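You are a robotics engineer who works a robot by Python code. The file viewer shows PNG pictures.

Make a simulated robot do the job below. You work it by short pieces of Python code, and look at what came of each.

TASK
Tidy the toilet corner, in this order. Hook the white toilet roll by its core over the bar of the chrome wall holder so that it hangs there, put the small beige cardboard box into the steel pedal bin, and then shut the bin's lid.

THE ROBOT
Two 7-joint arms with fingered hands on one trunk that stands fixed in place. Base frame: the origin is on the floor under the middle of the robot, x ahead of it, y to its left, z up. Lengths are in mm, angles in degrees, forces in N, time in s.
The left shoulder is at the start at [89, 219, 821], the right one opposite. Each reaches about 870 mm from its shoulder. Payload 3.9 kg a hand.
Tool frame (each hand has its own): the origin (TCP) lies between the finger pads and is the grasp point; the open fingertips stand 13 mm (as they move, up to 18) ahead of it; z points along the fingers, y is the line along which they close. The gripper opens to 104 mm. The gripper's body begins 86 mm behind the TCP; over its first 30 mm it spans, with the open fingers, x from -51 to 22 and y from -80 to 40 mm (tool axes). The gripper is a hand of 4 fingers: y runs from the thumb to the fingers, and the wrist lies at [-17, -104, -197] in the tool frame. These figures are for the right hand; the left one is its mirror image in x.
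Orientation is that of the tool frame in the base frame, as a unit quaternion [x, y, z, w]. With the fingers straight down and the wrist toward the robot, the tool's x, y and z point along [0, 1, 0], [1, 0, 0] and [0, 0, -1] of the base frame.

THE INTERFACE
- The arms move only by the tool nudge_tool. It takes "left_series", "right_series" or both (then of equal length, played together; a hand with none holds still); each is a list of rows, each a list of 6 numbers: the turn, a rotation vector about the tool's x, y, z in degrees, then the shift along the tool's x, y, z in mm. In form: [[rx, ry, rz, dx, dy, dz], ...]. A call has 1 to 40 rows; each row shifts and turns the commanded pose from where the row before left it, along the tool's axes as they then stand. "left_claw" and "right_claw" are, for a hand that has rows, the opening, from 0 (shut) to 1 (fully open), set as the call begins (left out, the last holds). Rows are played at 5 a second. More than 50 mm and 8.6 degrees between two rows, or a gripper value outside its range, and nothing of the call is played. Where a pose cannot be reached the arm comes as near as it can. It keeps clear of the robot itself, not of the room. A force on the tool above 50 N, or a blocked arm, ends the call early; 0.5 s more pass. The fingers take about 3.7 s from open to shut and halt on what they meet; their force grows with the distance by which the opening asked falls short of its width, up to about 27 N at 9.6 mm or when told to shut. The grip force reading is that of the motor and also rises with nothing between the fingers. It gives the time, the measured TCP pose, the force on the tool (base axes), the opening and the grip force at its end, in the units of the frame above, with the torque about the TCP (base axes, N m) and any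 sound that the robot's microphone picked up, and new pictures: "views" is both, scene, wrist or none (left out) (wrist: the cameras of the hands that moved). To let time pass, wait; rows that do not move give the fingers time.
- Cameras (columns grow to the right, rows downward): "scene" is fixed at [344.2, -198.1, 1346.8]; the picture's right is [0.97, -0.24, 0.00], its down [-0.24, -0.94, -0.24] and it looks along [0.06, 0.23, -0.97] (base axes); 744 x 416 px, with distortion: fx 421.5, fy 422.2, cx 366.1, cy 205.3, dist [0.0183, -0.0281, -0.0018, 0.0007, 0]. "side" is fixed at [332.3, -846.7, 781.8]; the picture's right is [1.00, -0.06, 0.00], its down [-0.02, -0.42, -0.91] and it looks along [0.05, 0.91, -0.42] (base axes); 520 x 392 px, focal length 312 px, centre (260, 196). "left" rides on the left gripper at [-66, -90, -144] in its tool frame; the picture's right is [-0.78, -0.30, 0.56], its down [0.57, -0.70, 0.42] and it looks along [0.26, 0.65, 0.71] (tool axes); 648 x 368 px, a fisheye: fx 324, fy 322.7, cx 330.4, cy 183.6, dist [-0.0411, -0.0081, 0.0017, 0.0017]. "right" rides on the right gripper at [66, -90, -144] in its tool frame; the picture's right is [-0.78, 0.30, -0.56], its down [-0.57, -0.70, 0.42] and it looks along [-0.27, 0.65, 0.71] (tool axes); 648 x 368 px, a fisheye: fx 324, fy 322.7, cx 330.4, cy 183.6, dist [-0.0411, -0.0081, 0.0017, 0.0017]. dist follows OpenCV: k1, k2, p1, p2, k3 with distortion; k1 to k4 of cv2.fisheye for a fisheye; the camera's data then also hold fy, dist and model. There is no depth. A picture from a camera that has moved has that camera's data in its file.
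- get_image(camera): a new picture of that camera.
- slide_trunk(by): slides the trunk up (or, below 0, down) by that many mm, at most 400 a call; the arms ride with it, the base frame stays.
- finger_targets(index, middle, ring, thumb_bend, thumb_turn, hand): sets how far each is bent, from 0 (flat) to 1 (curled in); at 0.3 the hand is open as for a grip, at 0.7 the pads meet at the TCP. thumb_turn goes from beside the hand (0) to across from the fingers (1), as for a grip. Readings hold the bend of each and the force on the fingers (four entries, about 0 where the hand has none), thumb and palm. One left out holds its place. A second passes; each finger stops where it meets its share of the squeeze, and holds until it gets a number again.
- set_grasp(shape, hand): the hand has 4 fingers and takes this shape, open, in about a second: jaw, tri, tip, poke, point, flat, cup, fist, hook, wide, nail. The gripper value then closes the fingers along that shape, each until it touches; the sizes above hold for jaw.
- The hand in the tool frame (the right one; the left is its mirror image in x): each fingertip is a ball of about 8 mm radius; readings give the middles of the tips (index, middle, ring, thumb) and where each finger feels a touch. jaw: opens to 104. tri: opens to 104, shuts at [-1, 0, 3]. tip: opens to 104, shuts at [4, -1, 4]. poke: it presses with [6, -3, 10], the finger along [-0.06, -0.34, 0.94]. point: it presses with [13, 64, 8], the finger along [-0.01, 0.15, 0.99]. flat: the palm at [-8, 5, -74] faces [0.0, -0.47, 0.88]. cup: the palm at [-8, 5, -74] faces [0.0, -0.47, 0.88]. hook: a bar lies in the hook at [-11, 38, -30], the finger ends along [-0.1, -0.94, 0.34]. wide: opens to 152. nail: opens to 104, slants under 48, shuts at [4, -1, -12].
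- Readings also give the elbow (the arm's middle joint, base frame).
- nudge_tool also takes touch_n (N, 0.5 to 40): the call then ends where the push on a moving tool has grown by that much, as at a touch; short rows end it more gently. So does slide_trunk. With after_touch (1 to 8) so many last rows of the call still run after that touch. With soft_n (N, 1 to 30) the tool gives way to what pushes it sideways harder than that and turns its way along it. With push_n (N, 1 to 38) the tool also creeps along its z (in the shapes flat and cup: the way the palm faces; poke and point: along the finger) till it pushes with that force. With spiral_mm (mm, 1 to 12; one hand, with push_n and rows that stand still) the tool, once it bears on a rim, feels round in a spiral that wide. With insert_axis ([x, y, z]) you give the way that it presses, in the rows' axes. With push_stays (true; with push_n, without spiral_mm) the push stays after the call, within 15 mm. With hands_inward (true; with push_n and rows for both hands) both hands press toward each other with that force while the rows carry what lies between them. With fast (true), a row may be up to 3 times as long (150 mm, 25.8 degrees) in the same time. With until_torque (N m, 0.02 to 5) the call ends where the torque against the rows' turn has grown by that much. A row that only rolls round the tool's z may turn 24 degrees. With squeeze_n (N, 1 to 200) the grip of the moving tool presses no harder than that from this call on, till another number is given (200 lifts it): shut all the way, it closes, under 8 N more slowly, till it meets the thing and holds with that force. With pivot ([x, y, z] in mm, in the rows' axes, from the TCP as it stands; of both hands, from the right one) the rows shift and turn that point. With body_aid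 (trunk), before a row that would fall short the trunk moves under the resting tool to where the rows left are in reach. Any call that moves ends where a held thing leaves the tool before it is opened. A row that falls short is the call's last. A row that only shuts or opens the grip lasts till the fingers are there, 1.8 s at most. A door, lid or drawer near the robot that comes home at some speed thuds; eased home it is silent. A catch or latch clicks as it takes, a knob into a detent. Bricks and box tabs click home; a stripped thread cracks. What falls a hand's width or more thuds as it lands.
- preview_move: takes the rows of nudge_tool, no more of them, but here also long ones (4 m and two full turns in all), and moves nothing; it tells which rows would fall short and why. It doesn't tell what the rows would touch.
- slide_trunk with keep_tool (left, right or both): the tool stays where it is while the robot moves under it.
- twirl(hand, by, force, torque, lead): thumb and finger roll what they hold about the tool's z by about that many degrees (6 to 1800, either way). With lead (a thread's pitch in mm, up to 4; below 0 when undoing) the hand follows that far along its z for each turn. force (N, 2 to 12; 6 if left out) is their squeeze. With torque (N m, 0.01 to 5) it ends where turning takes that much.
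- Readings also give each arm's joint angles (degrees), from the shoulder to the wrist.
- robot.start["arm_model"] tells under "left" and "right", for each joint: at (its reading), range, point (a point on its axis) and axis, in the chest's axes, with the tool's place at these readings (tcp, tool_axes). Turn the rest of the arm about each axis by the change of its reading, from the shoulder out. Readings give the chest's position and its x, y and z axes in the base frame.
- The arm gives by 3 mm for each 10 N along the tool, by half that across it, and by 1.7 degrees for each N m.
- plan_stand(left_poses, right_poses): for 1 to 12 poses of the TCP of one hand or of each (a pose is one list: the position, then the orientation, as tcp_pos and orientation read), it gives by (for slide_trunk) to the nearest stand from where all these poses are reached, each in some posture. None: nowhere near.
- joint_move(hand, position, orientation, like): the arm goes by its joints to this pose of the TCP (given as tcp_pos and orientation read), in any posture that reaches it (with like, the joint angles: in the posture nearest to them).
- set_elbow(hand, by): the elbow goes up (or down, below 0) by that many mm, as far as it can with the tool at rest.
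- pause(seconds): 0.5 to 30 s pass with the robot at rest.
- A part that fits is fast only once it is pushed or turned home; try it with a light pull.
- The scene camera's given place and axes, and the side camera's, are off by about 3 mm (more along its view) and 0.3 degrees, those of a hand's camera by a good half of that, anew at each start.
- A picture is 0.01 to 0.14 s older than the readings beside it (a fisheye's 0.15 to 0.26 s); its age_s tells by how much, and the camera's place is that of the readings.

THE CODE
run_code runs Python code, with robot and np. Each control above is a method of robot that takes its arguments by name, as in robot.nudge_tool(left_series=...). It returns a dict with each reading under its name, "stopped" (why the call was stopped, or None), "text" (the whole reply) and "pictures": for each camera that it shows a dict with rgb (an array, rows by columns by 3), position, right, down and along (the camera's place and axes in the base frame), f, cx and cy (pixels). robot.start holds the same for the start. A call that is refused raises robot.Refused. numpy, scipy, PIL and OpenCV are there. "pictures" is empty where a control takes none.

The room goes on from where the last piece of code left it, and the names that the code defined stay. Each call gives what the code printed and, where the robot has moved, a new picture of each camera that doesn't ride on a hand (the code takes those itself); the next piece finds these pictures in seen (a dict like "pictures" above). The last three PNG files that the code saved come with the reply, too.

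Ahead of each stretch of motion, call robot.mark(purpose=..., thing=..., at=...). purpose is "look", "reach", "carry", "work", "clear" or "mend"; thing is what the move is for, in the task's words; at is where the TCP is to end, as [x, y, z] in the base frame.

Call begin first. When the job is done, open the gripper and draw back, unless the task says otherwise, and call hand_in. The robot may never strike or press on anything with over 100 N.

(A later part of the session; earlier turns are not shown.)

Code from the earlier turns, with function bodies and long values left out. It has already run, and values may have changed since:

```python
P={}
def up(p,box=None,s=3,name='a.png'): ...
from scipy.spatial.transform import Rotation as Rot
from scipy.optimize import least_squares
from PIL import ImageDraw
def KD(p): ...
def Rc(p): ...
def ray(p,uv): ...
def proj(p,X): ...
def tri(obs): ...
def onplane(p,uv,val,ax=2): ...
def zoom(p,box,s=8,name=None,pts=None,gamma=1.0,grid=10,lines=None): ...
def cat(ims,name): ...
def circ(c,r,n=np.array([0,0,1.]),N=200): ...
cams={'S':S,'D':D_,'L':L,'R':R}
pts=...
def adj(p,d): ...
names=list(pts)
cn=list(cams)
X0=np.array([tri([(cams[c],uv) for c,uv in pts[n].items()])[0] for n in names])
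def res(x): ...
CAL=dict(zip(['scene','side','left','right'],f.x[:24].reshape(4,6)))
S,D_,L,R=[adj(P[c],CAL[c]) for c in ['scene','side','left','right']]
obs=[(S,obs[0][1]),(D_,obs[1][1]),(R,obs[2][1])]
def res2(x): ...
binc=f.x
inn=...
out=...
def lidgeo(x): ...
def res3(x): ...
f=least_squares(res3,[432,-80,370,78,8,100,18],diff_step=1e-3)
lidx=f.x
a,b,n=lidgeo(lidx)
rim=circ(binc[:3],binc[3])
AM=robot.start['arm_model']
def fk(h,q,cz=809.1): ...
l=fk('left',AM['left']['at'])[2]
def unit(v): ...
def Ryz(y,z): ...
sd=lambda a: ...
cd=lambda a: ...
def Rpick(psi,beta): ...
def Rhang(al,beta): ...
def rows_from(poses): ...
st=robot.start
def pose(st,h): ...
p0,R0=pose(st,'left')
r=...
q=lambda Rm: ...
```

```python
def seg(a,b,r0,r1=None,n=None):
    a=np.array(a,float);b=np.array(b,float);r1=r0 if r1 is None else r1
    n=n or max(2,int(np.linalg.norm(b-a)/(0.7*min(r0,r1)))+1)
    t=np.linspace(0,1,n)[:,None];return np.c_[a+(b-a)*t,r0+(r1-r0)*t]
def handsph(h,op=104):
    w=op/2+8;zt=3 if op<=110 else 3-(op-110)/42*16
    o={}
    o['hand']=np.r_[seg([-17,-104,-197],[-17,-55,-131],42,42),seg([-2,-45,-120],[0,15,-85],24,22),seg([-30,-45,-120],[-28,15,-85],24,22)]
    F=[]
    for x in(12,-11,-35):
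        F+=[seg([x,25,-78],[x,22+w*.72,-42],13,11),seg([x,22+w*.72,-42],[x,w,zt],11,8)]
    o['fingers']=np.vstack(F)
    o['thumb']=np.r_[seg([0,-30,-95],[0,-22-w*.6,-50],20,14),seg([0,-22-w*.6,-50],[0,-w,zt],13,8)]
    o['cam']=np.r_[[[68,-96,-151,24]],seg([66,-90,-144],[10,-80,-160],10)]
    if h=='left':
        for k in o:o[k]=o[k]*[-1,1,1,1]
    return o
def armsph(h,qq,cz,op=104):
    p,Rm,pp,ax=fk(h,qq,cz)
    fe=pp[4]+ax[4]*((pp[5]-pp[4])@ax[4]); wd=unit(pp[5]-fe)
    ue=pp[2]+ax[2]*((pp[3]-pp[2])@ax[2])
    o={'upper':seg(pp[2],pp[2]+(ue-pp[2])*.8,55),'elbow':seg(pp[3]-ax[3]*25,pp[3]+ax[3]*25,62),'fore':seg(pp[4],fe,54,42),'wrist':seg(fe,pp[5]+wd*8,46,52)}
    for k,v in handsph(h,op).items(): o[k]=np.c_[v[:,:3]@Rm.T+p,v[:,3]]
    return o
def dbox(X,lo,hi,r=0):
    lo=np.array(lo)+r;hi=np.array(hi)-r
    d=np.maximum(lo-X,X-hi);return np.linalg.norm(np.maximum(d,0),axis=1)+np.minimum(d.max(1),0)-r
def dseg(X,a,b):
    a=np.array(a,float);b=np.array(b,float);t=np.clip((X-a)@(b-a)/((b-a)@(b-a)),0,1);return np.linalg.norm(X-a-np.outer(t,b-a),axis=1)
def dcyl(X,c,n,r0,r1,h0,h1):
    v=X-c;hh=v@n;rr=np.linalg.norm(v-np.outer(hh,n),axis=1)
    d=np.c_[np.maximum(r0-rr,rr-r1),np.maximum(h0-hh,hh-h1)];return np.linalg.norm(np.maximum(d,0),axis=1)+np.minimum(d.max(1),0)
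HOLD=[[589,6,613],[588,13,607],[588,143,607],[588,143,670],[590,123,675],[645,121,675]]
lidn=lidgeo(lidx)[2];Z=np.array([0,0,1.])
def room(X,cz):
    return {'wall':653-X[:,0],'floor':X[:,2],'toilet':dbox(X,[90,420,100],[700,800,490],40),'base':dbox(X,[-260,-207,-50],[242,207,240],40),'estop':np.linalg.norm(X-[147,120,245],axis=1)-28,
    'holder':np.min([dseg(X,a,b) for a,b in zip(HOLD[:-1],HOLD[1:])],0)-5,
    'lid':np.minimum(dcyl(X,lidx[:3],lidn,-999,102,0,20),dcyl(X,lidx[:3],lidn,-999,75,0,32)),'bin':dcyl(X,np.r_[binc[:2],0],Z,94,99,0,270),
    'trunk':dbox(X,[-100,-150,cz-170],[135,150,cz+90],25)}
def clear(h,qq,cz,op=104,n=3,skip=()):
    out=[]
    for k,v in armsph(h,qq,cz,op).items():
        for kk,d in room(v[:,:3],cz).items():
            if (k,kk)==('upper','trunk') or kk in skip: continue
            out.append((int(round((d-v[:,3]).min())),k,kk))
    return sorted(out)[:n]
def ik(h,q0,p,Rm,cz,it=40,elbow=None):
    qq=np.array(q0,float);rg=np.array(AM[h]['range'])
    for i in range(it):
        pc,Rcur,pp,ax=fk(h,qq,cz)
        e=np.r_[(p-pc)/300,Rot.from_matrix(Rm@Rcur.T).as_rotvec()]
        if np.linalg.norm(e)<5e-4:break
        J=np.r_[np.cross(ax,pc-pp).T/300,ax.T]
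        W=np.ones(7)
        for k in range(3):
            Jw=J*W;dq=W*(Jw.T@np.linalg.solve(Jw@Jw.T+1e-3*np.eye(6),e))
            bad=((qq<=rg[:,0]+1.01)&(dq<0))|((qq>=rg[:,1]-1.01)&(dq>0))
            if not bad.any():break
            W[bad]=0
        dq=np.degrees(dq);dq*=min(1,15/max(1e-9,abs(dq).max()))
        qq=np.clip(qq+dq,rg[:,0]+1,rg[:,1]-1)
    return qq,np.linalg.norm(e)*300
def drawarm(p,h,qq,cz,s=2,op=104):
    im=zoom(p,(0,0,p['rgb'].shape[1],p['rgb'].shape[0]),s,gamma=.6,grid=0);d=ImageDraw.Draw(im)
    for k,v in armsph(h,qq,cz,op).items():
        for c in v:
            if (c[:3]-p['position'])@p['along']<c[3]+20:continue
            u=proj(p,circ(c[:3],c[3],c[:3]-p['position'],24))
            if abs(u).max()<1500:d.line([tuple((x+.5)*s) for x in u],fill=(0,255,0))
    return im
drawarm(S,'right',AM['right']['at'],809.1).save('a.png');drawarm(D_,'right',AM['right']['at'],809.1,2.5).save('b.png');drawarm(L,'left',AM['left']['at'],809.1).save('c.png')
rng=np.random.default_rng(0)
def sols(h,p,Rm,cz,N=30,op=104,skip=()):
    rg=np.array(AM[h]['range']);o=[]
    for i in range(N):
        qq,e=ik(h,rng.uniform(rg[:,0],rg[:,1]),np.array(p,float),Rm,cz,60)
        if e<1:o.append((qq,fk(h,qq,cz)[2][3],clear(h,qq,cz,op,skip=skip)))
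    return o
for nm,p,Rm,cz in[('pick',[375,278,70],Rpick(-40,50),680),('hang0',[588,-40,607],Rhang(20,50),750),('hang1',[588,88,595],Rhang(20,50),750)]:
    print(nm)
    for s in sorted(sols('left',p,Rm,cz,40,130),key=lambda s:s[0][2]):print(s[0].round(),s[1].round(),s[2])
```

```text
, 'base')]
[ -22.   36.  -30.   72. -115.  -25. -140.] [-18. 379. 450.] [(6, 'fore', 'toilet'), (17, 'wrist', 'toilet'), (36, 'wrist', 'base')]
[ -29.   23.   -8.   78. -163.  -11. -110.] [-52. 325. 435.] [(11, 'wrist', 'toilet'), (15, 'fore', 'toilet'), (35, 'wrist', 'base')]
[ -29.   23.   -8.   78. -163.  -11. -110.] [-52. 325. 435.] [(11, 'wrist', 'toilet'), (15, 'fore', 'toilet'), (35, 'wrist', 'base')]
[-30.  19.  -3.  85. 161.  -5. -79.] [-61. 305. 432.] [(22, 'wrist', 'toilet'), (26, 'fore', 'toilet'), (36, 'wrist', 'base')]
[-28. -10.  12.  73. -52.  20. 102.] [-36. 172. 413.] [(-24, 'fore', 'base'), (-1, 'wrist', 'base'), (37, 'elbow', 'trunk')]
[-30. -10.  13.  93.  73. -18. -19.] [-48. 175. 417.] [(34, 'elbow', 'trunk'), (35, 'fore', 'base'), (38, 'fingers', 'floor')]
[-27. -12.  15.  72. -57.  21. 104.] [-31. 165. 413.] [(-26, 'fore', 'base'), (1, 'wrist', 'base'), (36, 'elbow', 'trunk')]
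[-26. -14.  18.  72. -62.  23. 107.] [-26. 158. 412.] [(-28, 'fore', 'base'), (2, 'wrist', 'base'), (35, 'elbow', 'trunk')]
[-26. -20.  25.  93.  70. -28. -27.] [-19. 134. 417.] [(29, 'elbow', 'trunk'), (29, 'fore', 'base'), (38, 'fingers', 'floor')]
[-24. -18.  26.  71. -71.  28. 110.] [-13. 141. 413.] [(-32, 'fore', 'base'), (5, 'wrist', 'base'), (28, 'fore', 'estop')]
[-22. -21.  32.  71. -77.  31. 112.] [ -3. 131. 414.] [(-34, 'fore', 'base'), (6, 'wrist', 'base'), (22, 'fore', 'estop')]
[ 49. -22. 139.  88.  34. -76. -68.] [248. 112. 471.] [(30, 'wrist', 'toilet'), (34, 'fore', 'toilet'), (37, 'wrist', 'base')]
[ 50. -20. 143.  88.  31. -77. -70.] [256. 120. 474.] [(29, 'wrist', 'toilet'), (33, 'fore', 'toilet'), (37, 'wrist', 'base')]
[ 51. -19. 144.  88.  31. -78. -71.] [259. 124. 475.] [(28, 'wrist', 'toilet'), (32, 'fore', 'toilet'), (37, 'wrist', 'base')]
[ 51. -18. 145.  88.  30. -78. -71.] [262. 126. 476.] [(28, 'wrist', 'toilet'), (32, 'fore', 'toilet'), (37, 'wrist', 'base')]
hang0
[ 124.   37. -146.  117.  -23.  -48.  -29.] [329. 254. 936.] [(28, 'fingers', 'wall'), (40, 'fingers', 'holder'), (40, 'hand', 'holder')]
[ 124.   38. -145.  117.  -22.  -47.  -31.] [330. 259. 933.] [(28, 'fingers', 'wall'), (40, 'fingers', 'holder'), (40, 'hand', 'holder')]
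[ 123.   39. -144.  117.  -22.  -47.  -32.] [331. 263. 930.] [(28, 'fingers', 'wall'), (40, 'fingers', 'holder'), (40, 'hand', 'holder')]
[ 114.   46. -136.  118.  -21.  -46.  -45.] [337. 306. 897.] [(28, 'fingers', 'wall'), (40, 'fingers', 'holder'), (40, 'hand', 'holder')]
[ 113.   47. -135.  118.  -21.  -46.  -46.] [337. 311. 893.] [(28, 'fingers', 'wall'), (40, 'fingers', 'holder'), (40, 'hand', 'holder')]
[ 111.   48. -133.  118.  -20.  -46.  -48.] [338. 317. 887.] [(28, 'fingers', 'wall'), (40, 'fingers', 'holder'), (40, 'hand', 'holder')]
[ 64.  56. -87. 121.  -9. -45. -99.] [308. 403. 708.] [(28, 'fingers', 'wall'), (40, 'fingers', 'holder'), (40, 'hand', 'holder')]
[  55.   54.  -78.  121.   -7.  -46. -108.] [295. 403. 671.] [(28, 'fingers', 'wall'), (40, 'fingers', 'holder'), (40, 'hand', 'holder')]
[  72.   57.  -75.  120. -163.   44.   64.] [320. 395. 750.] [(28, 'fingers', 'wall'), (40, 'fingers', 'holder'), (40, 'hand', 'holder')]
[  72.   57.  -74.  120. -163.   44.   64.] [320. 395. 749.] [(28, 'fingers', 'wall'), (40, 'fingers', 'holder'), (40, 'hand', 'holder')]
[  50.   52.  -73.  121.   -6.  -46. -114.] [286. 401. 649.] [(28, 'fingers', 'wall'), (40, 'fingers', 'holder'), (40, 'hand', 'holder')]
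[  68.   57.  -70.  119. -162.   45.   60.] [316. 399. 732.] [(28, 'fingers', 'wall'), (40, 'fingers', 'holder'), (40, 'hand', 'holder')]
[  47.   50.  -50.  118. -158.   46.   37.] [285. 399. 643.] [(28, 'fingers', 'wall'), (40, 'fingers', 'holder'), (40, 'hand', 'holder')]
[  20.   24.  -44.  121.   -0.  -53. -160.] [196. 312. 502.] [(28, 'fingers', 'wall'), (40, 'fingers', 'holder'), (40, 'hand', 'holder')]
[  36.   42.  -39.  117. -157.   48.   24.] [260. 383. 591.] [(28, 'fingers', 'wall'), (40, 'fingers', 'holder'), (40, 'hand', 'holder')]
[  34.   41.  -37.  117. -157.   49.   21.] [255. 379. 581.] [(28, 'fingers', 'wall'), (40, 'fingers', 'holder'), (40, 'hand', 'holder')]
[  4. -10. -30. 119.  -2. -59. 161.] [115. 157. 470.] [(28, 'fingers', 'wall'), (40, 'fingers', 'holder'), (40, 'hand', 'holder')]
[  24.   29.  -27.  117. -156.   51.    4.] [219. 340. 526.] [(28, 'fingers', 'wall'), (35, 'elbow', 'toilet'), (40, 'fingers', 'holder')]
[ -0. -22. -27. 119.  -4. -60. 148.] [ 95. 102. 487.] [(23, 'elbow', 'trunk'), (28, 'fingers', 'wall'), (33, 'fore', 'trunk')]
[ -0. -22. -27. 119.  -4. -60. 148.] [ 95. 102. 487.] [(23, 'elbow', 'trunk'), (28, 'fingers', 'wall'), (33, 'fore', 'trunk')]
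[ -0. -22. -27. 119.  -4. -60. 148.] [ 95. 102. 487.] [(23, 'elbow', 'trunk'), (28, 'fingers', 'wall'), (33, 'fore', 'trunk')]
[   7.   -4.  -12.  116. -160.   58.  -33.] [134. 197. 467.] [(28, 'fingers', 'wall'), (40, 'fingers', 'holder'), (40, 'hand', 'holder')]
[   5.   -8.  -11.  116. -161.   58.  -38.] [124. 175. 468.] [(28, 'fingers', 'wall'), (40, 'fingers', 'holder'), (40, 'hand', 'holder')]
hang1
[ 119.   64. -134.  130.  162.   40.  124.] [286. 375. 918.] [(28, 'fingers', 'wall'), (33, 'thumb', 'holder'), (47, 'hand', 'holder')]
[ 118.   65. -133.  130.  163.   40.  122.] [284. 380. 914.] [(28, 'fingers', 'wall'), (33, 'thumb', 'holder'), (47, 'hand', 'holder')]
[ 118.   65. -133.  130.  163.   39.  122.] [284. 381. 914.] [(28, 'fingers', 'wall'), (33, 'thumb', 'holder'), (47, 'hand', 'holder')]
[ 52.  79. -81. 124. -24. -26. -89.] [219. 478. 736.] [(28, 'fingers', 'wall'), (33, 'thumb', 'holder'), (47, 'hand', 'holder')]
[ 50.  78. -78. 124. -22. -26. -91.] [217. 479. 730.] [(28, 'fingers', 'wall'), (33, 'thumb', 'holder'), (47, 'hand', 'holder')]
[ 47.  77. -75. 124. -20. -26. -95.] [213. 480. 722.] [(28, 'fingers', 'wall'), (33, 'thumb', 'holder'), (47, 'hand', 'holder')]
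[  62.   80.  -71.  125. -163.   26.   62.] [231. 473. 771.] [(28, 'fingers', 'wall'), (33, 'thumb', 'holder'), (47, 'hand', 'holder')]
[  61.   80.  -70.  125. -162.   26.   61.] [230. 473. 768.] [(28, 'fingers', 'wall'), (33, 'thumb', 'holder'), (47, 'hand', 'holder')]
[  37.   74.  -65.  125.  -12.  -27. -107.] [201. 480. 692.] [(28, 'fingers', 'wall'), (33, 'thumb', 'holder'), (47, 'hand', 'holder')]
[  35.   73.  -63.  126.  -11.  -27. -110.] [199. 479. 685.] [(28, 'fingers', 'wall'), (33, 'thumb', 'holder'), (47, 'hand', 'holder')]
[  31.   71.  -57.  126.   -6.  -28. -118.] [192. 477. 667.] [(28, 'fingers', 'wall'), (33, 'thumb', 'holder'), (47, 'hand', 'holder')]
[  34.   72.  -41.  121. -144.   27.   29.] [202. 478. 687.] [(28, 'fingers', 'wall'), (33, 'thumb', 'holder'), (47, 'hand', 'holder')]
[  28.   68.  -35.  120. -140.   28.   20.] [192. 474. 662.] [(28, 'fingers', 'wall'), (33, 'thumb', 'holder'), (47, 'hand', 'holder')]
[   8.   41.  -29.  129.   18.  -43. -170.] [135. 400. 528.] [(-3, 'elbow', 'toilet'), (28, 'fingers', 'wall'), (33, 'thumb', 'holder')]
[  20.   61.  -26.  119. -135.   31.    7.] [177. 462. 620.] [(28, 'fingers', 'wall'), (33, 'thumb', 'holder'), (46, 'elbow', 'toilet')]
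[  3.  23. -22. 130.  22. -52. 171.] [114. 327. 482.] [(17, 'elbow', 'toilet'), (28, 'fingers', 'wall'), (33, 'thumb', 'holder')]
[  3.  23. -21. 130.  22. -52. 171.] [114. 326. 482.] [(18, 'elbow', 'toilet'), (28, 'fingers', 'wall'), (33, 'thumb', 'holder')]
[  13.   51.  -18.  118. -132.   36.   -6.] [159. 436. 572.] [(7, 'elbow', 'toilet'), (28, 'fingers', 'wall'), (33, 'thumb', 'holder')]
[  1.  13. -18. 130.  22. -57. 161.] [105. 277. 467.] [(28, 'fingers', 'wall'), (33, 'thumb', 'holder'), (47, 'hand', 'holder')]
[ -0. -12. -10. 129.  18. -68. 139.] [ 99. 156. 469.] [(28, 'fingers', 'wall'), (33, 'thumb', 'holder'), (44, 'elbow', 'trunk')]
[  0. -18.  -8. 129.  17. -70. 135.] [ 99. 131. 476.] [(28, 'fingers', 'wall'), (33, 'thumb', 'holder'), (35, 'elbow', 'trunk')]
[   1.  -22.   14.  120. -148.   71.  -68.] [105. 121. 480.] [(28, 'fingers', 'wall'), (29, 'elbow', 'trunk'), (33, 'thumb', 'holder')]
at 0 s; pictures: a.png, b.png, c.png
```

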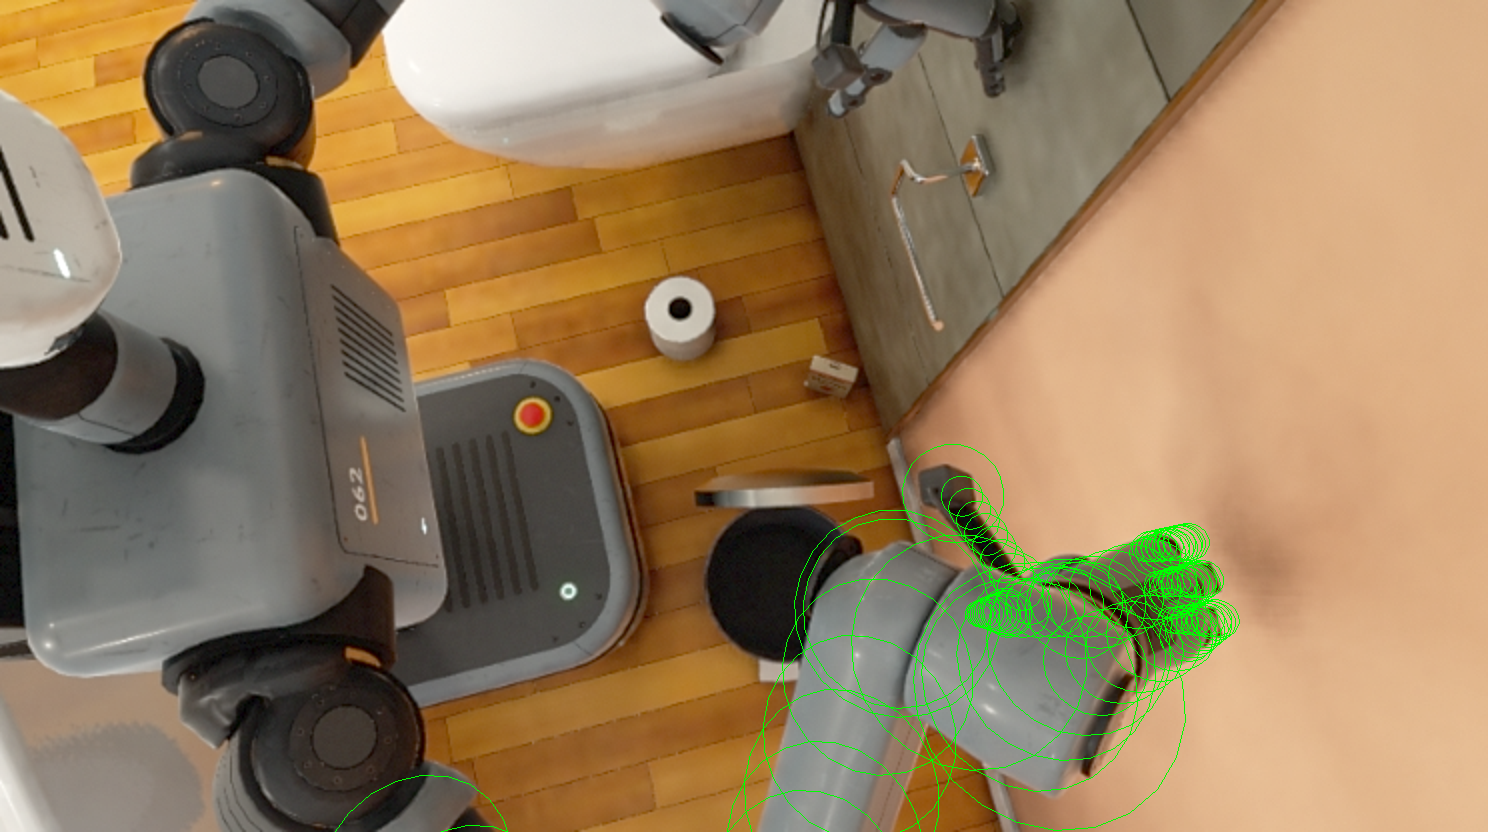

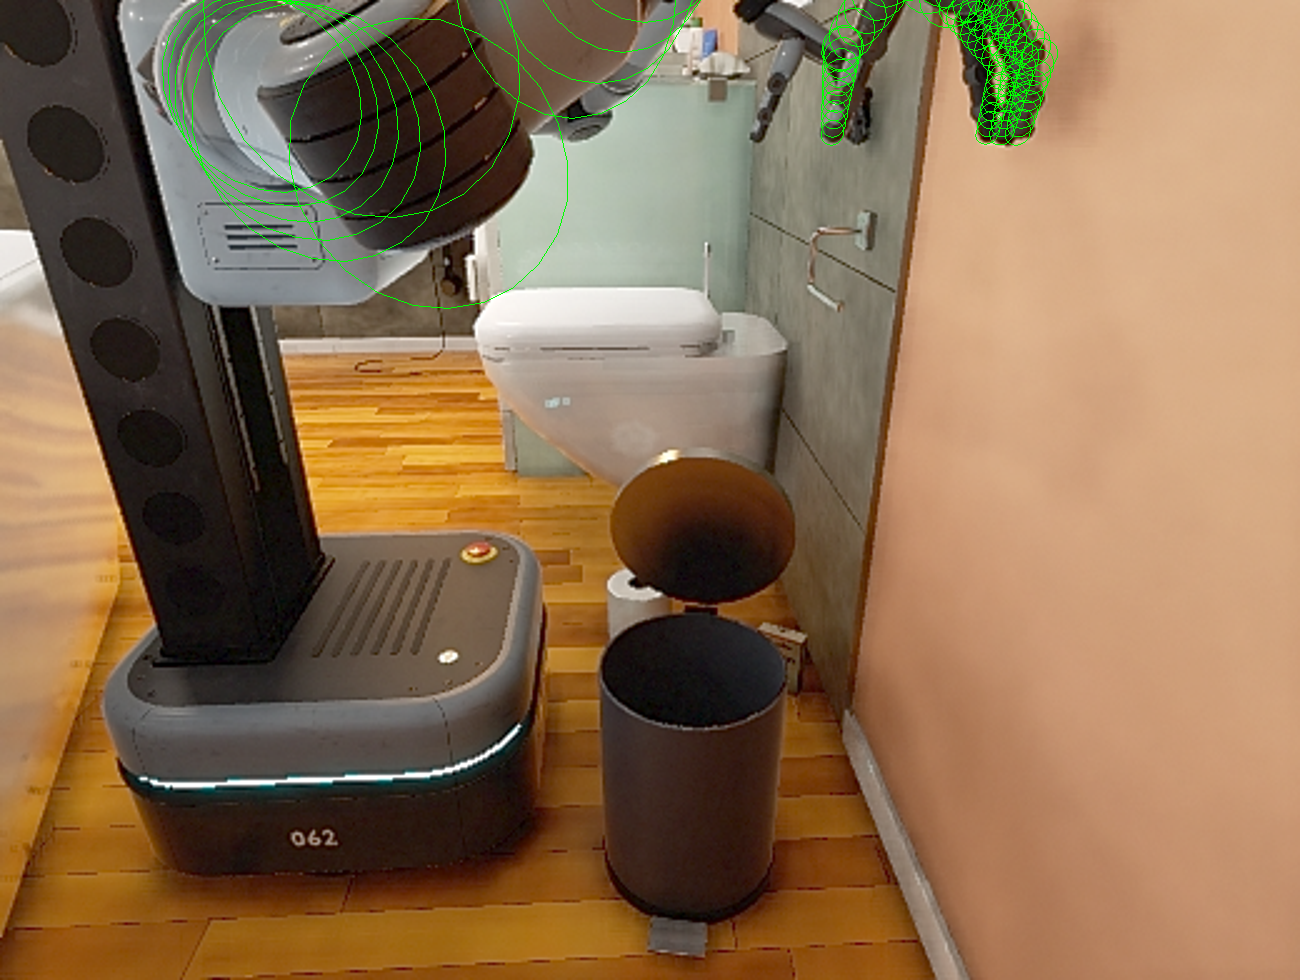

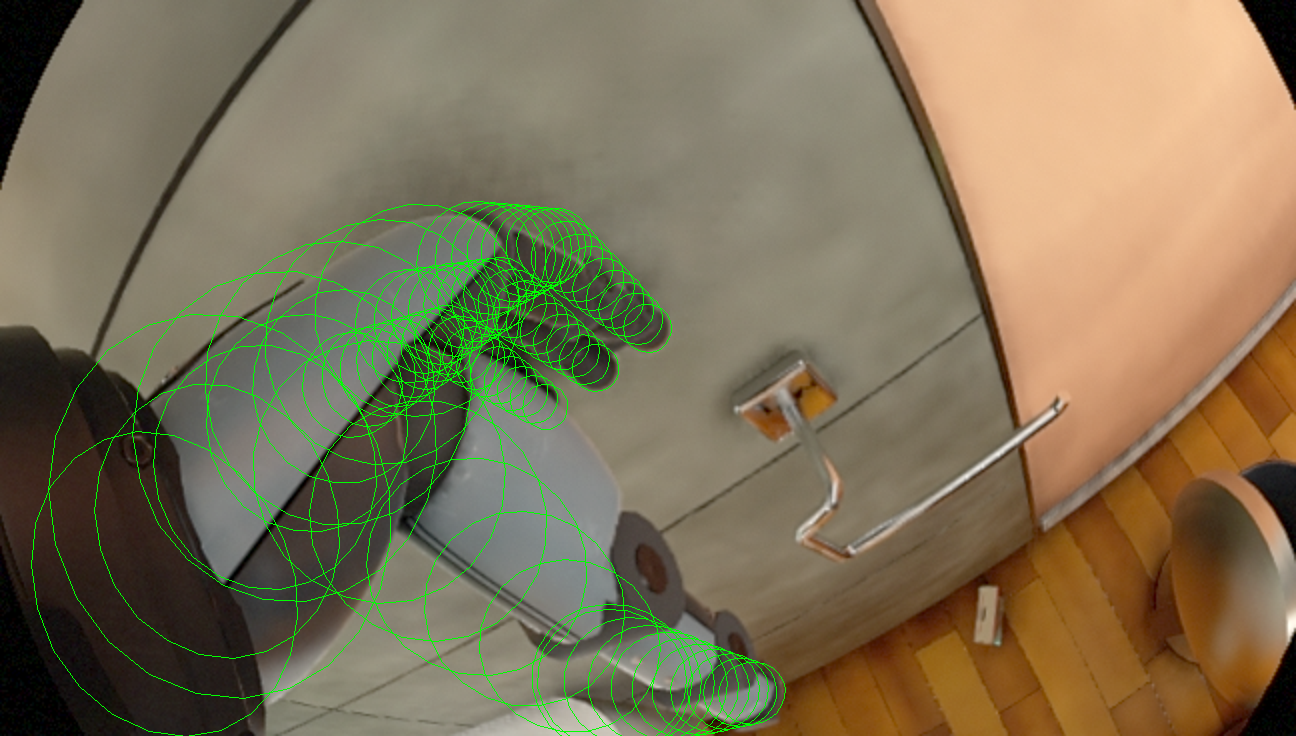

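```python
def handsph(h,op=104):
    w=op/2+8;zt=3 if op<=110 else 3-(op-110)/42*16
    o={}
    o['hand']=np.r_[seg([-17,-104,-197],[-17,-60,-137],42,42),seg([-2,-45,-120],[0,15,-85],24,22),seg([-30,-45,-120],[-28,15,-85],24,22)]
    F=[]
    for x in(12,-11,-35):
        F+=[seg([x,25,-78],[x,22+w*.68,-42],13,11),seg([x,22+w*.68,-42],[x,w,zt],11,8)]
    o['fingers']=np.vstack(F)
    o['thumb']=np.r_[seg([0,-18,-92],[0,-20-w*.4,-52],18,14),seg([0,-20-w*.4,-52],[0,-w,zt],13,8)]
    o['cam']=np.r_[[[68,-96,-151,20]],seg([66,-90,-144],[10,-80,-160],8)]
    if h=='left':
        for k in o:o[k]=o[k]*[-1,1,1,1]
    return o
def swivel(h,q0,p,Rm,cz,step=6,N=40):
    out=[np.array(q0)];rg=np.array(AM[h]['range'])
    for sg in(1,-1):
        qq=np.array(q0);prev=None;o=[]
        for i in range(N):
            pc,Rcur,pp,ax=fk(h,qq,cz);J=np.r_[np.cross(ax,pc-pp).T/300,ax.T];n=np.linalg.svd(J)[2][-1]
            n=n*sg if prev is None else n*np.sign(n@prev);prev=n
            qn=qq+n*step
            if (qn<rg[:,0]+1).any() or (qn>rg[:,1]-1).any():break
            qq,e=ik(h,qn,p,Rm,cz);o.append(qq)
        out=out+o if sg==1 else o[::-1]+out
    return out
qL=np.array(AM['left']['at'])
for beta in (45,):
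  for psi in (0,20,40,60,80,100):
    for cz in (660,):
        p=np.array([375,278,70.]);Rm=Rpick(psi,beta)
        qq,e=ik('left',[30,20,0,70,0,-60,0],p,Rm,cz,100)
        print('psi',psi,'beta',beta,cz,round(e,1))
        for s in swivel('left',qq,p,Rm,cz)[::5]:print('   ',s.round(),fk('left',s,cz)[2][3].round(),clear('left',s,cz,140,2))
```

```text
psi 0 beta 45 660 8.1
    [-31.  -2. -13.  78. -86. -42. 171.] [-55. 197. 397.] [(-86, 'wrist', 'base'), (-82, 'fore', 'base')]
    [-31.  -2. -13.  78. -86. -42. 171.] [-55. 197. 397.] [(-86, 'wrist', 'base'), (-82, 'fore', 'base')]
    [-31.  -2. -13.  78. -86. -42. 171.] [-55. 197. 397.] [(-86, 'wrist', 'base'), (-82, 'fore', 'base')]
    [-31.  -2. -13.  78. -86. -42. 171.] [-55. 197. 397.] [(-86, 'wrist', 'base'), (-82, 'fore', 'base')]
    [-31.  -2. -13.  78. -86. -42. 171.] [-55. 197. 397.] [(-86, 'wrist', 'base'), (-82, 'fore', 'base')]
    [-31.  -2. -13.  78. -86. -42. 171.] [-55. 197. 397.] [(-86, 'wrist', 'base'), (-82, 'fore', 'base')]
    [-31.  -2. -13.  78. -86. -42. 171.] [-55. 197. 397.] [(-86, 'wrist', 'base'), (-82, 'fore', 'base')]
    [-31.  -2. -13.  78. -86. -42. 171.] [-55. 197. 397.] [(-86, 'wrist', 'base'), (-82, 'fore', 'base')]
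    [-31.  -2. -13.  78. -86. -42. 171.] [-55. 197. 397.] [(-86, 'wrist', 'base'), (-82, 'fore', 'base')]
psi 20 beta 45 660 40.5
    [-26. -10. -13.  73. -80. -60. 171.] [-23. 161. 391.] [(-90, 'fore', 'base'), (-67, 'wrist', 'base')]
    [-26. -10. -13.  73. -80. -60. 171.] [-23. 161. 391.] [(-90, 'fore', 'base'), (-67, 'wrist', 'base')]
    [-26. -10. -13.  73. -80. -60. 171.] [-23. 161. 391.] [(-90, 'fore', 'base'), (-67, 'wrist', 'base')]
    [-26. -10. -13.  73. -80. -60. 171.] [-23. 161. 391.] [(-90, 'fore', 'base'), (-67, 'wrist', 'base')]
    [-26. -10. -13.  73. -80. -60. 171.] [-23. 161. 391.] [(-90, 'fore', 'base'), (-67, 'wrist', 'base')]
    [-26. -10. -13.  73. -80. -60. 171.] [-23. 161. 391.] [(-90, 'fore', 'base'), (-67, 'wrist', 'base')]
    [-26. -10. -13.  73. -80. -60. 171.] [-23. 161. 391.] [(-90, 'fore', 'base'), (-67, 'wrist', 'base')]
    [-26. -10. -13.  73. -80. -60. 171.] [-23. 161. 391.] [(-90, 'fore', 'base'), (-67, 'wrist', 'base')]
    [-26. -10. -13.  73. -79. -60. 171.] [-23. 161. 391.] [(-90, 'fore', 'base'), (-67, 'wrist', 'base')]
psi 40 beta 45 660 37.3
    [-16. -22.   0.  71. -81. -71. 171.] [ 32. 115. 393.] [(-44, 'fore', 'base'), (-36, 'fore', 'estop')]
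psi 60 beta 45 660 72.5
    [ -6. -22.   5.  70. -70. -86. 171.] [ 74. 118. 389.] [(-8, 'fore', 'estop'), (-3, 'fore', 'base')]
psi 80 beta 45 660 114.5
    [  5. -22.  16.  68. -63. -97. 171.] [118. 121. 392.] [(20, 'fore', 'estop'), (27, 'fore', 'base')]
psi 100 beta 45 660 0.0
    [  59.    3. -144.   34.  135.  -84. -120.] [312. 183. 489.] [(43, 'fingers', 'floor'), (66, 'fingers', 'base')]
    [  56.   10. -125.   39.  115.  -88. -115.] [313. 212. 486.] [(43, 'fingers', 'floor'), (66, 'fingers', 'base')]
    [  50.   14. -106.   41.   95.  -94. -112.] [300. 235. 471.] [(43, 'fingers', 'floor'), (66, 'fingers', 'base')]
    [  42.   15.  -87.   40.   75. -101. -113.] [278. 243. 450.] [(43, 'fingers', 'floor'), (66, 'fingers', 'base')]
    [  35.   11.  -68.   37.   54. -106. -117.] [256. 233. 431.] [(43, 'fingers', 'floor'), (66, 'fingers', 'base')]
    [  32.    5.  -49.   31.   33. -108. -123.] [243. 210. 422.] [(43, 'fingers', 'floor'), (66, 'fingers', 'base')]
    [  31.   -1.  -31.   24.   12. -107. -129.] [242. 185. 424.] [(43, 'fingers', 'floor'), (66, 'fingers', 'base')]
    [  34.   -6.  -11.   17.   -8. -103. -132.] [252. 168. 434.] [(43, 'fingers', 'floor'), (66, 'fingers', 'base')]
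    [  38.   -8.   10.    9.  -27.  -99. -133.] [267. 163. 448.] [(43, 'fingers', 'floor'), (66, 'fingers', 'base')]
at 0 s; pictures: none, as the robot has not moved
```

```python
import time
def fams(h,p,Rm,cz,N=14):
    rg=np.array(AM[h]['range']);F=[];p=np.array(p,float)
    for i in range(N):
        qq,e=ik(h,rng.uniform(rg[:,0],rg[:,1]),p,Rm,cz,50)
        if e>1:continue
        if any(np.abs(np.array(f)-qq).max(1).min()<10 for f in F):continue
        F.append(swivel(h,qq,p,Rm,cz,10,45))
    return F
t=time.time()
for beta,psis in ((45,(-70,-55,-40,50,70,90)),(30,(-70,-50,40,60,90))):
  for psi in psis:
    cz=640;p=np.array([375,278,70.]);Rm=Rpick(psi,beta)
    print('psi',psi,'beta',beta)
    for f in fams('left',p,Rm,cz):
        cl=[clear('left',s,cz,140,1,skip=('floor',))[0] for s in f];i=int(np.argmax([c[0] for c in cl]))
        if cl[i][0]>15: print('   ',f[0].round(),f[-1].round(),'best',f[i].round(),cl[i],'worst',min(cl),'frac',round(np.mean([c[0]>20 for c in cl]),2))
print(time.time()-t)
```

```text
psi -70 beta 45
psi -55 beta 45
    [-24. -21.  28. 102.  53. -46. -22.] [ -21.  -22.   40.   83. -108.   46.  130.] best [-32.   4.   6.  81. -77.  22. 132.] (25, 'wrist', 'toilet') worst (-17, 'fore', 'base') frac 0.48
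psi -40 beta 45
    [  50.   50. -145.   90.  -34.  -75. -132.] [ -35.   21.   -4.   91. -157.    1. -122.] best [ -31.   31.  -20.   85. -100.  -15. -168.] (31, 'wrist', 'base') worst (-78, 'fore', 'toilet') frac 0.32
    [-34.  26.  -7.  99. 162.  10. -77.] [  59.   38. -144.  100.  162.   81.   40.] best [-34.  27.  -9. 100. 156.  11. -70.] (31, 'wrist', 'base') worst (-60, 'elbow', 'toilet') frac 0.23
psi 50 beta 45
    [  29.   30.  -72.   71. -162.  108.   33.] [  69.   11. -143.   62.  -90.   75.   54.] best [  55.   24. -114.   65. -120.   92.   50.] (56, 'wrist', 'base') worst (26, 'elbow', 'toilet') frac 1.0
psi 70 beta 45
    [  72.    8. -145.   73.  109.  -72. -109.] [  25.   22.  -72.   68.   31. -114. -125.] best [  72.    8. -145.   73.  109.  -72. -109.] (68, 'fingers', 'base') worst (34, 'fore', 'base') frac 1.0
    [  27.   22.  -56.   58. -162.  112.   35.] [  67.   11. -144.   50.  -71.   78.   50.] best [  52.   23. -106.   51. -110.   94.   50.] (68, 'fingers', 'base') worst (50, 'elbow', 'toilet') frac 1.0
    [  4. -20.  12.  73. 109.  98.  -4.] [  8.   5. -18.  68. 148. 114.  11.] best [  8.   5. -18.  68. 148. 114.  11.] (20, 'fore', 'base') worst (6, 'fore', 'base') frac 0.0
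psi 90 beta 45
    [ 17.  -7.   8.  55. 135. 113.  16.] [ 20. -20.  32.  59. 109. 104.   8.] best [ 18. -17.  26.  58. 115. 107.  10.] (42, 'fore', 'base') worst (37, 'fore', 'base') frac 1.0
    [  63.   12. -145.   36.  -54.   83.   47.] [  29.   16.  -40.   43. -163.  113.   39.] best [  63.   12. -145.   36.  -54.   83.   47.] (62, 'fingers', 'base') worst (62, 'fingers', 'base') frac 1.0
    [  31.   19.  -68.   57.   47. -113. -116.] [  69.    6. -145.   56.  130.  -76. -115.] best [  31.   19.  -68.   57.   47. -113. -116.] (62, 'fingers', 'base') worst (62, 'fingers', 'base') frac 1.0
psi -70 beta 30
    [-23. -18.  22. 105.  36. -51. -22.] [ -21.  -18.   37.   89. -127.   51.  132.] best [-27.  41. -28.  94. -21.  -7.  95.] (16, 'wrist', 'toilet') worst (-35, 'fore', 'toilet') frac 0.0
psi -50 beta 30
    [-30. -22.  12. 105.  18. -32.   5.] [ -5.  62. -65.  95. -50. -39. 169.] best [-28.  40. -31.  94. -49. -24. 136.] (38, 'fore', 'toilet') worst (-57, 'fore', 'toilet') frac 0.17
    [ -29.  -22.   28.   93. -129.   31.  149.] [ -34.   -6.   15.   93. -131.   23.  168.] best [ -34.   -6.   15.   93. -131.   23.  168.] (27, 'fore', 'base') worst (-5, 'fore', 'base') frac 0.25
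    [ -35.    6.    7.   94. -139.   19. -170.] [ -33.   23.   -3.   98. -162.   19. -130.] best [ -35.    6.    7.   94. -139.   19. -170.] (29, 'wrist', 'toilet') worst (15, 'wrist', 'toilet') frac 0.33
psi 40 beta 30
    [-16. -22.   4.  95. 113.  79. -41.] [ -2.  19. -28.  90. 157. 105. -15.] best [ -2.  19. -28.  90. 157. 105. -15.] (36, 'elbow', 'toilet') worst (-7, 'fore', 'estop') frac 0.33
    [   1.   23.  -51.   84.  -10. -106. -171.] [  75.   22. -143.   97.   75.  -68. -116.] best [  75.   22. -143.   97.   75.  -68. -116.] (20, 'wrist', 'base') worst (-24, 'fore', 'base') frac 0.0
    [  23.   37.  -63.   83. -163.  104.   13.] [  74.   19. -141.   74.  -94.   66.   41.] best [  65.   29. -124.   75. -111.   77.   39.] (57, 'wrist', 'base') worst (-17, 'elbow', 'toilet') frac 0.43
psi 60 beta 30
    [  20.   30.  -49.   73. -162.  110.   18.] [  73.   20. -142.   65.  -75.   67.   39.] best [  68.   25. -130.   65.  -88.   73.   40.] (78, 'fingers', 'base') worst (3, 'elbow', 'toilet') frac 0.5
    [   1.    5.  -30.   71.  -20. -109. -170.] [  77.   18. -142.   88.   98.  -63. -118.] best [  70.   26. -132.   88.   87.  -72. -118.] (70, 'wrist', 'base') worst (-18, 'fore', 'base') frac 0.32
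psi 90 beta 30
    [  21.   23.  -52.   69.   40. -113. -129.] [  77.   14. -145.   70.  133.  -63. -125.] best [  67.   28. -123.   73.  108.  -74. -117.] (64, 'fingers', 'base') worst (16, 'elbow', 'toilet') frac 0.76
    [  23.   22.  -34.   56. -157.  112.   30.] [  70.   22. -144.   52.  -49.   70.   39.] best [  65.   26. -132.   51.  -62.   75.   41.] (64, 'fingers', 'base') worst (24, 'elbow', 'toilet') frac 1.0
    [  13.   -4.  -12.   57.  -14. -114. -154.] [  19.  -22.   25.   51.  -53. -103. -167.] best [  19.  -22.   25.   51.  -53. -103. -167.] (34, 'elbow', 'trunk') worst (15, 'fore', 'base') frac 0.57
    [ 76. -22. 144.  70.  45.  62.  -1.] [ 76. -22. 144.  70.  45.  62.  -1.] best [ 76. -22. 144.  70.  45.  62.  -1.] (64, 'fingers', 'base') worst (64, 'fingers', 'base') frac 1.0
3.3403773307800293
at 0 s; pictures: none, as the robot has not moved
```

```python
from scipy.optimize import minimize
def allcl(h,qq,cz,op,skip=()):
    sp=armsph(h,qq,cz,op);o={}
    for k,v in sp.items():
        o[k]=np.min([d-v[:,3] for kk,d in room(v[:,:3],cz).items() if (k,kk)!=('upper','trunk') and kk not in skip],0)
    return o
for h in('left','right'):
    rg=np.array(AM[h]['range']);out=[]
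    for tr in range(8):
        def res(x):
            p,Rm,pp,ax=fk(h,x[:7],x[7]);c=allcl(h,x[:7],x[7],45)
            r=[np.minimum(c[k]-(28 if k in('upper','elbow','fore','wrist') else 18),0) for k in c]
            bb=p+Rm[:,2]*75
            return np.r_[np.concatenate(r),(p[2]-80)*.03,max(0,np.linalg.norm(p[:2]-binc[:2])-45),max(0,np.linalg.norm(bb[:2]-binc[:2])-45)]
        yaw=tr*45
        Rm=Ryz([cd(yaw),sd(yaw),0],[-cd(yaw)*.4,-sd(yaw)*.4,-1])
        q0,e=ik(h,[90,10,-100,60,40,-70,rng.uniform(-150,150)],np.array([405,-190,260.]),Rm,620,100)
        f=least_squares(res,np.r_[np.clip(q0,rg[:,0]+4.1,rg[:,1]-4.1),620],bounds=(np.r_[rg[:,0]+4,552],np.r_[rg[:,1]-4,850]),x_scale=[1]*7+[8],max_nfev=60)
        p,Rm,pp,ax=fk(h,f.x[:7],f.x[7])
        print(h,round(f.cost,1),f.x.round(),'tcp',p.round(),'y',Rm[:,1],'z',Rm[:,2],'el',pp[3].round(),clear(h,f.x[:7],f.x[7],45,2))
```

```text
left 8.9 [ 137.  -19. -137.   75.  -31.   30. -129.  589.] tcp [ 385. -194.  220.] y [ 0.87 -0.36 -0.32] z [-0.21  0.31 -0.93] el [250. -10. 710.] [(18, 'fingers', 'bin'), (26, 'hand', 'bin')]
left 11.5 [  86.    0. -108.   98.   55.  -89.  147.  647.] tcp [ 378. -155.  240.] y [ 0.93  0.37 -0.03] z [-0.03  0.02 -1.  ] el [358. 120. 605.] [(18, 'fingers', 'bin'), (18, 'thumb', 'bin')]
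left 15.5 [  89.   -0.  -94.   85.   89.  -86. -162.  630.] tcp [ 393. -190.  265.] y [-0.07  0.94 -0.35] z [ 0.07 -0.34 -0.94] el [357. 108. 609.] [(18, 'fingers', 'bin'), (28, 'fore', 'lid')]
left 1255.2 [  -8.  -19.  -66.   91.  -45. -110.  168.  628.] tcp [ 358. -104.  262.] y [-0.19  0.89 -0.41] z [ 0.56 -0.24 -0.79] el [ 47. 104. 364.] [(5, 'fingers', 'bin'), (16, 'fingers', 'lid')]
left 17.5 [ 88.  -1. -93.  82.  89. -83. -92. 633.] tcp [ 416. -171.  277.] y [-0.79  0.3  -0.54] z [ 0.58  0.04 -0.81] el [355. 104. 608.] [(18, 'cam', 'lid'), (18, 'fingers', 'bin')]
left 18.2 [ 87.   5. -94.  91.  81. -69. -33. 643.] tcp [ 399. -162.  281.] y [-0.57 -0.55 -0.61] z [ 0.47  0.39 -0.79] el [367. 137. 620.] [(18, 'cam', 'lid'), (18, 'fingers', 'bin')]
left 18.0 [ 88.   6. -97.  92.  79. -65. -27. 652.] tcp [ 398. -161.  280.] y [-0.52 -0.6  -0.6 ] z [ 0.46  0.39 -0.8 ] el [368. 140. 632.] [(18, 'cam', 'lid'), (18, 'fingers', 'bin')]
left 25.2 [ 52.   3. -67.  96.  59. -96. -52. 658.] tcp [ 371. -160.  317.] y [-0.74 -0.52 -0.43] z [ 0.36  0.24 -0.9 ] el [310. 173. 486.] [(18, 'cam', 'lid'), (28, 'fore', 'lid')]
right 2.0 [  5.  52. -44. 122.  29. -75.  56. 600.] tcp [ 399. -182.  147.] y [ 0.92  0.01 -0.4 ] z [-0.4   0.07 -0.92] el [ 113. -436.  406.] [(18, 'hand', 'bin'), (19, 'fingers', 'bin')]
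right 1.0 [  89.   59. -130.  105.  -95.   19. -159.  573.] tcp [ 392. -161.  128.] y [ 0.68  0.65 -0.35] z [-0.31 -0.19 -0.93] el [ 321. -391.  625.] [(18, 'cam', 'bin'), (25, 'fingers', 'bin')]
right 1.1 [  96.   57. -143.  123.   77.  -11.  -28.  585.] tcp [ 383. -191.  130.] y [-0.25  0.92 -0.29] z [ 0.11 -0.27 -0.96] el [ 326. -379.  659.] [(18, 'cam', 'bin'), (18, 'fingers', 'bin')]
right 6.7 [ 86. -17. 143.  85. -61. -88. 159. 694.] tcp [ 430. -196.  202.] y [-0.55  0.83 -0.04] z [ 0.38  0.21 -0.9 ] el [337. -87. 631.] [(18, 'hand', 'bin'), (18, 'thumb', 'bin')]
right 1.9 [  51.   65.  -84.  116.   82.  -66. -110.  603.] tcp [ 411. -198.  144.] y [-0.92  0.2  -0.33] z [ 0.34 -0.   -0.94] el [ 256. -445.  539.] [(18, 'fingers', 'bin'), (21, 'hand', 'bin')]
right 1.7 [ -2.  38. -40. 121.  14. -90. 106. 596.] tcp [ 407. -165.  141.] y [ 0.53 -0.73 -0.42] z [-0.14  0.41 -0.9 ] el [  85. -386.  355.] [(18, 'hand', 'bin'), (19, 'fingers', 'bin')]
right 8.3 [ 33.  66. -63. 130.  54. -86. 152. 605.] tcp [ 416. -166.  215.] y [ 0.12 -0.85 -0.51] z [-0.08  0.5  -0.86] el [ 207. -463.  506.] [(18, 'fingers', 'bin'), (18, 'hand', 'bin')]
right 13.6 [ 49.  77. -80. 133.  57. -68. 136. 624.] tcp [ 423. -167.  250.] y [ 0.44 -0.71 -0.55] z [-0.2   0.52 -0.83] el [ 219. -476.  596.] [(17, 'fingers', 'bin'), (18, 'cam', 'lid')]
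at 0 s; pictures: none, as the robot has not moved
```

```python
bl=unit([60.8,-38,0]);bn=np.array([-bl[1],bl[0],0]);bc=np.array([584.5,123.7,96.])
for h in('right','left'):
    rg=np.array(AM[h]['range'])
    for sg in(1,-1):
      for tr in range(6):
        def res(x):
            p,Rm,pp,ax=fk(h,x[:7],x[7]);c=allcl(h,x[:7],x[7],55)
            r=[np.minimum(c[k]-(45 if k in('upper','elbow','fore','wrist') else 18),0) for k in c]
            g=p+Rm[:,0]*(8 if h=='left' else -8)
            return np.r_[np.concatenate(r),(g-(bc-[0,0,22]-bl*5))*3,(Rm[:,1]-sg*bn)*150]
        Rm=Ryz(sg*bn,[0,0,-1]+bl*rng.uniform(-.2,1))
        q0,e=ik(h,rng.uniform(rg[:,0],rg[:,1]) if tr>2 else [90,10,-100,60,rng.uniform(-150,150),rng.uniform(-70,70),rng.uniform(-150,150)],bc-[0,0,20],Rm,570,100)
        f=least_squares(res,np.r_[np.clip(q0,rg[:,0]+4.1,rg[:,1]-4.1),570],bounds=(np.r_[rg[:,0]+4,552],np.r_[rg[:,1]-4,850]),x_scale=[1]*7+[8],max_nfev=60)
        p,Rm,pp,ax=fk(h,f.x[:7],f.x[7])
        if f.cost<1500:print(h,sg,round(f.cost,1),f.x.round(),'tcp',p.round(),'y',Rm[:,1],'z',Rm[:,2],'el',pp[3].round(),clear(h,f.x[:7],f.x[7],55,3))
```

```text
right 1 666.6 [ 101.  -16. -143.   57. -132.   27.  -97.  552.] tcp [572. 130.  74.] y [0.52 0.85 0.01] z [ 0.48 -0.28 -0.83] el [323. -45. 542.] [(17, 'elbow', 'lid'), (29, 'fingers', 'wall'), (29, 'fore', 'lid')]
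right 1 511.4 [ 24. -19. -34.  41. -28. -31.  -4. 612.] tcp [574. 130.  71.] y [ 0.52  0.85 -0.03] z [ 0.39 -0.27 -0.88] el [ 193. -104.  374.] [(25, 'fingers', 'wall'), (26, 'elbow', 'trunk'), (28, 'fore', 'base')]
right 1 518.0 [ 25. -18. -38.  41. -28. -32.  -0. 609.] tcp [573. 130.  70.] y [ 0.53  0.85 -0.04] z [ 0.4  -0.29 -0.87] el [ 197. -108.  372.] [(25, 'fingers', 'wall'), (26, 'fore', 'base'), (29, 'elbow', 'trunk')]
right 1 964.8 [  26.  -19.  -11.   20. -149.  -18.   86.  644.] tcp [573. 128.  69.] y [0.45 0.89 0.11] z [ 0.71 -0.27 -0.65] el [ 207. -112.  409.] [(26, 'fore', 'lid'), (27, 'fore', 'base'), (28, 'fore', 'bin')]
left 1 0.0 [  80.   27. -143.   91.   14.  -63. -144.  570.] tcp [585. 123.  79.] y [ 0.53  0.85 -0.  ] z [ 0.56 -0.35 -0.75] el [369. 269. 524.] [(32, 'fingers', 'wall'), (46, 'fingers', 'floor'), (69, 'thumb', 'floor')]
left 1 0.0 [  68.   31.  -97.   70. -137.   71.  -44.  570.] tcp [587. 122.  75.] y [0.53 0.85 0.  ] z [ 0.15 -0.09 -0.98] el [355. 289. 487.] [(27, 'fingers', 'wall'), (49, 'hand', 'wall'), (58, 'fingers', 'floor')]
left 1 0.0 [  49.  -11. -136.    8.   78.  -53.  124.  696.] tcp [587. 122.  74.] y [0.53 0.85 0.  ] z [-0.01  0.01 -1.  ] el [255. 127. 487.] [(20, 'fingers', 'wall'), (35, 'hand', 'wall'), (37, 'cam', 'wall')]
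left 1 0.0 [ 47. -16. 143.   6. 159. -48. 124. 701.] tcp [587. 122.  74.] y [ 0.53  0.85 -0.  ] z [ 0.02 -0.01 -1.  ] el [254. 142. 484.] [(21, 'fingers', 'wall'), (38, 'hand', 'wall'), (43, 'cam', 'wall')]
left 1 0.0 [ 24. -13.  -9.  36. -51. -59. 107. 667.] tcp [587. 122.  75.] y [0.53 0.85 0.  ] z [ 0.08 -0.05 -1.  ] el [207. 142. 422.] [(24, 'fingers', 'wall'), (43, 'hand', 'wall'), (45, 'elbow', 'trunk')]
left 1 0.0 [ 25. -14.  -7.  35. -53. -58. 107. 670.] tcp [587. 122.  75.] y [ 0.53  0.85 -0.  ] z [ 0.08 -0.05 -1.  ] el [209. 139. 426.] [(24, 'fingers', 'wall'), (43, 'hand', 'wall'), (45, 'elbow', 'trunk')]
left -1 0.0 [  39.   16.  -35.   27.  103.  -59. -160.  679.] tcp [575. 130.  69.] y [-0.53 -0.85 -0.  ] z [ 0.52 -0.33 -0.79] el [282. 263. 476.] [(45, 'wrist', 'wall'), (49, 'fore', 'wall'), (50, 'thumb', 'wall')]
left -1 0.0 [  46.   18. -120.   15.   16.   57.   -1.  670.] tcp [575. 130.  70.] y [-0.53 -0.85 -0.  ] z [ 0.47 -0.29 -0.83] el [283. 264. 468.] [(45, 'wrist', 'wall'), (50, 'thumb', 'wall'), (52, 'fingers', 'floor')]
left -1 0.0 [  48.   18. -130.   18.   27.   56.   -3.  672.] tcp [575. 130.  70.] y [-0.53 -0.85  0.  ] z [ 0.47 -0.29 -0.83] el [287. 266. 474.] [(45, 'wrist', 'wall'), (50, 'thumb', 'wall'), (52, 'fingers', 'floor')]
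left -1 0.0 [  25.   13.  -11.   58.   65.  -75. -134.  620.] tcp [574. 130.  70.] y [-0.53 -0.85  0.  ] z [ 0.44 -0.27 -0.86] el [228. 268. 377.] [(45, 'wrist', 'wall'), (50, 'thumb', 'wall'), (52, 'hand', 'wall')]
left -1 0.0 [  39.   16.  -35.   27.  102.  -59. -159.  679.] tcp [575. 130.  69.] y [-0.53 -0.85  0.  ] z [ 0.52 -0.33 -0.79] el [282. 263. 476.] [(45, 'wrist', 'wall'), (49, 'fore', 'wall'), (50, 'thumb', 'wall')]
left -1 0.0 [ 77.  -6. 143.  55. -47. -85. 157. 568.] tcp [576. 129.  68.] y [-0.53 -0.85 -0.  ] z [ 0.65 -0.41 -0.64] el [351. 150. 474.] [(45, 'wrist', 'wall'), (48, 'thumb', 'wall'), (49, 'fingers', 'floor')]
at 0 s; pictures: none, as the robot has not moved
```

```python
cat([zoom(D_,(285,0,425,65),10,gamma=.5)],'a.png')
cat([zoom(R,(260,95,480,368),3.5,gamma=.5,grid=20)],'b.png')
pR,RR=pose(st,'right')
def toolplane(p,uv,x0,pT,RT):
    o,d=ray(p,uv);o=RT.T@(o-pT);d=RT.T@d;return (o+d*(x0-o[0])/d[0]).round(1)
for uv in[(333,52.5),(339,39),(348,17),(352,0)]:print(uv,toolplane(D_,uv,0,pR,RR))
print(proj(D_,np.array(st['right_fingertips'])@RR.T+pR))
```

```text
(333, 52.5) [  0.  -59.6   1.7]
(339, 39) [  0. -51. -20.]
(348, 17) [  0.  -38.9 -54.1]
(352, 0) [  0.  -35.  -79.2]
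[[394.35  53.29]
 [399.85  53.91]
 [406.75  51.71]
 [333.13  52.1 ]]
at 0 s; pictures: a.png, b.png
```

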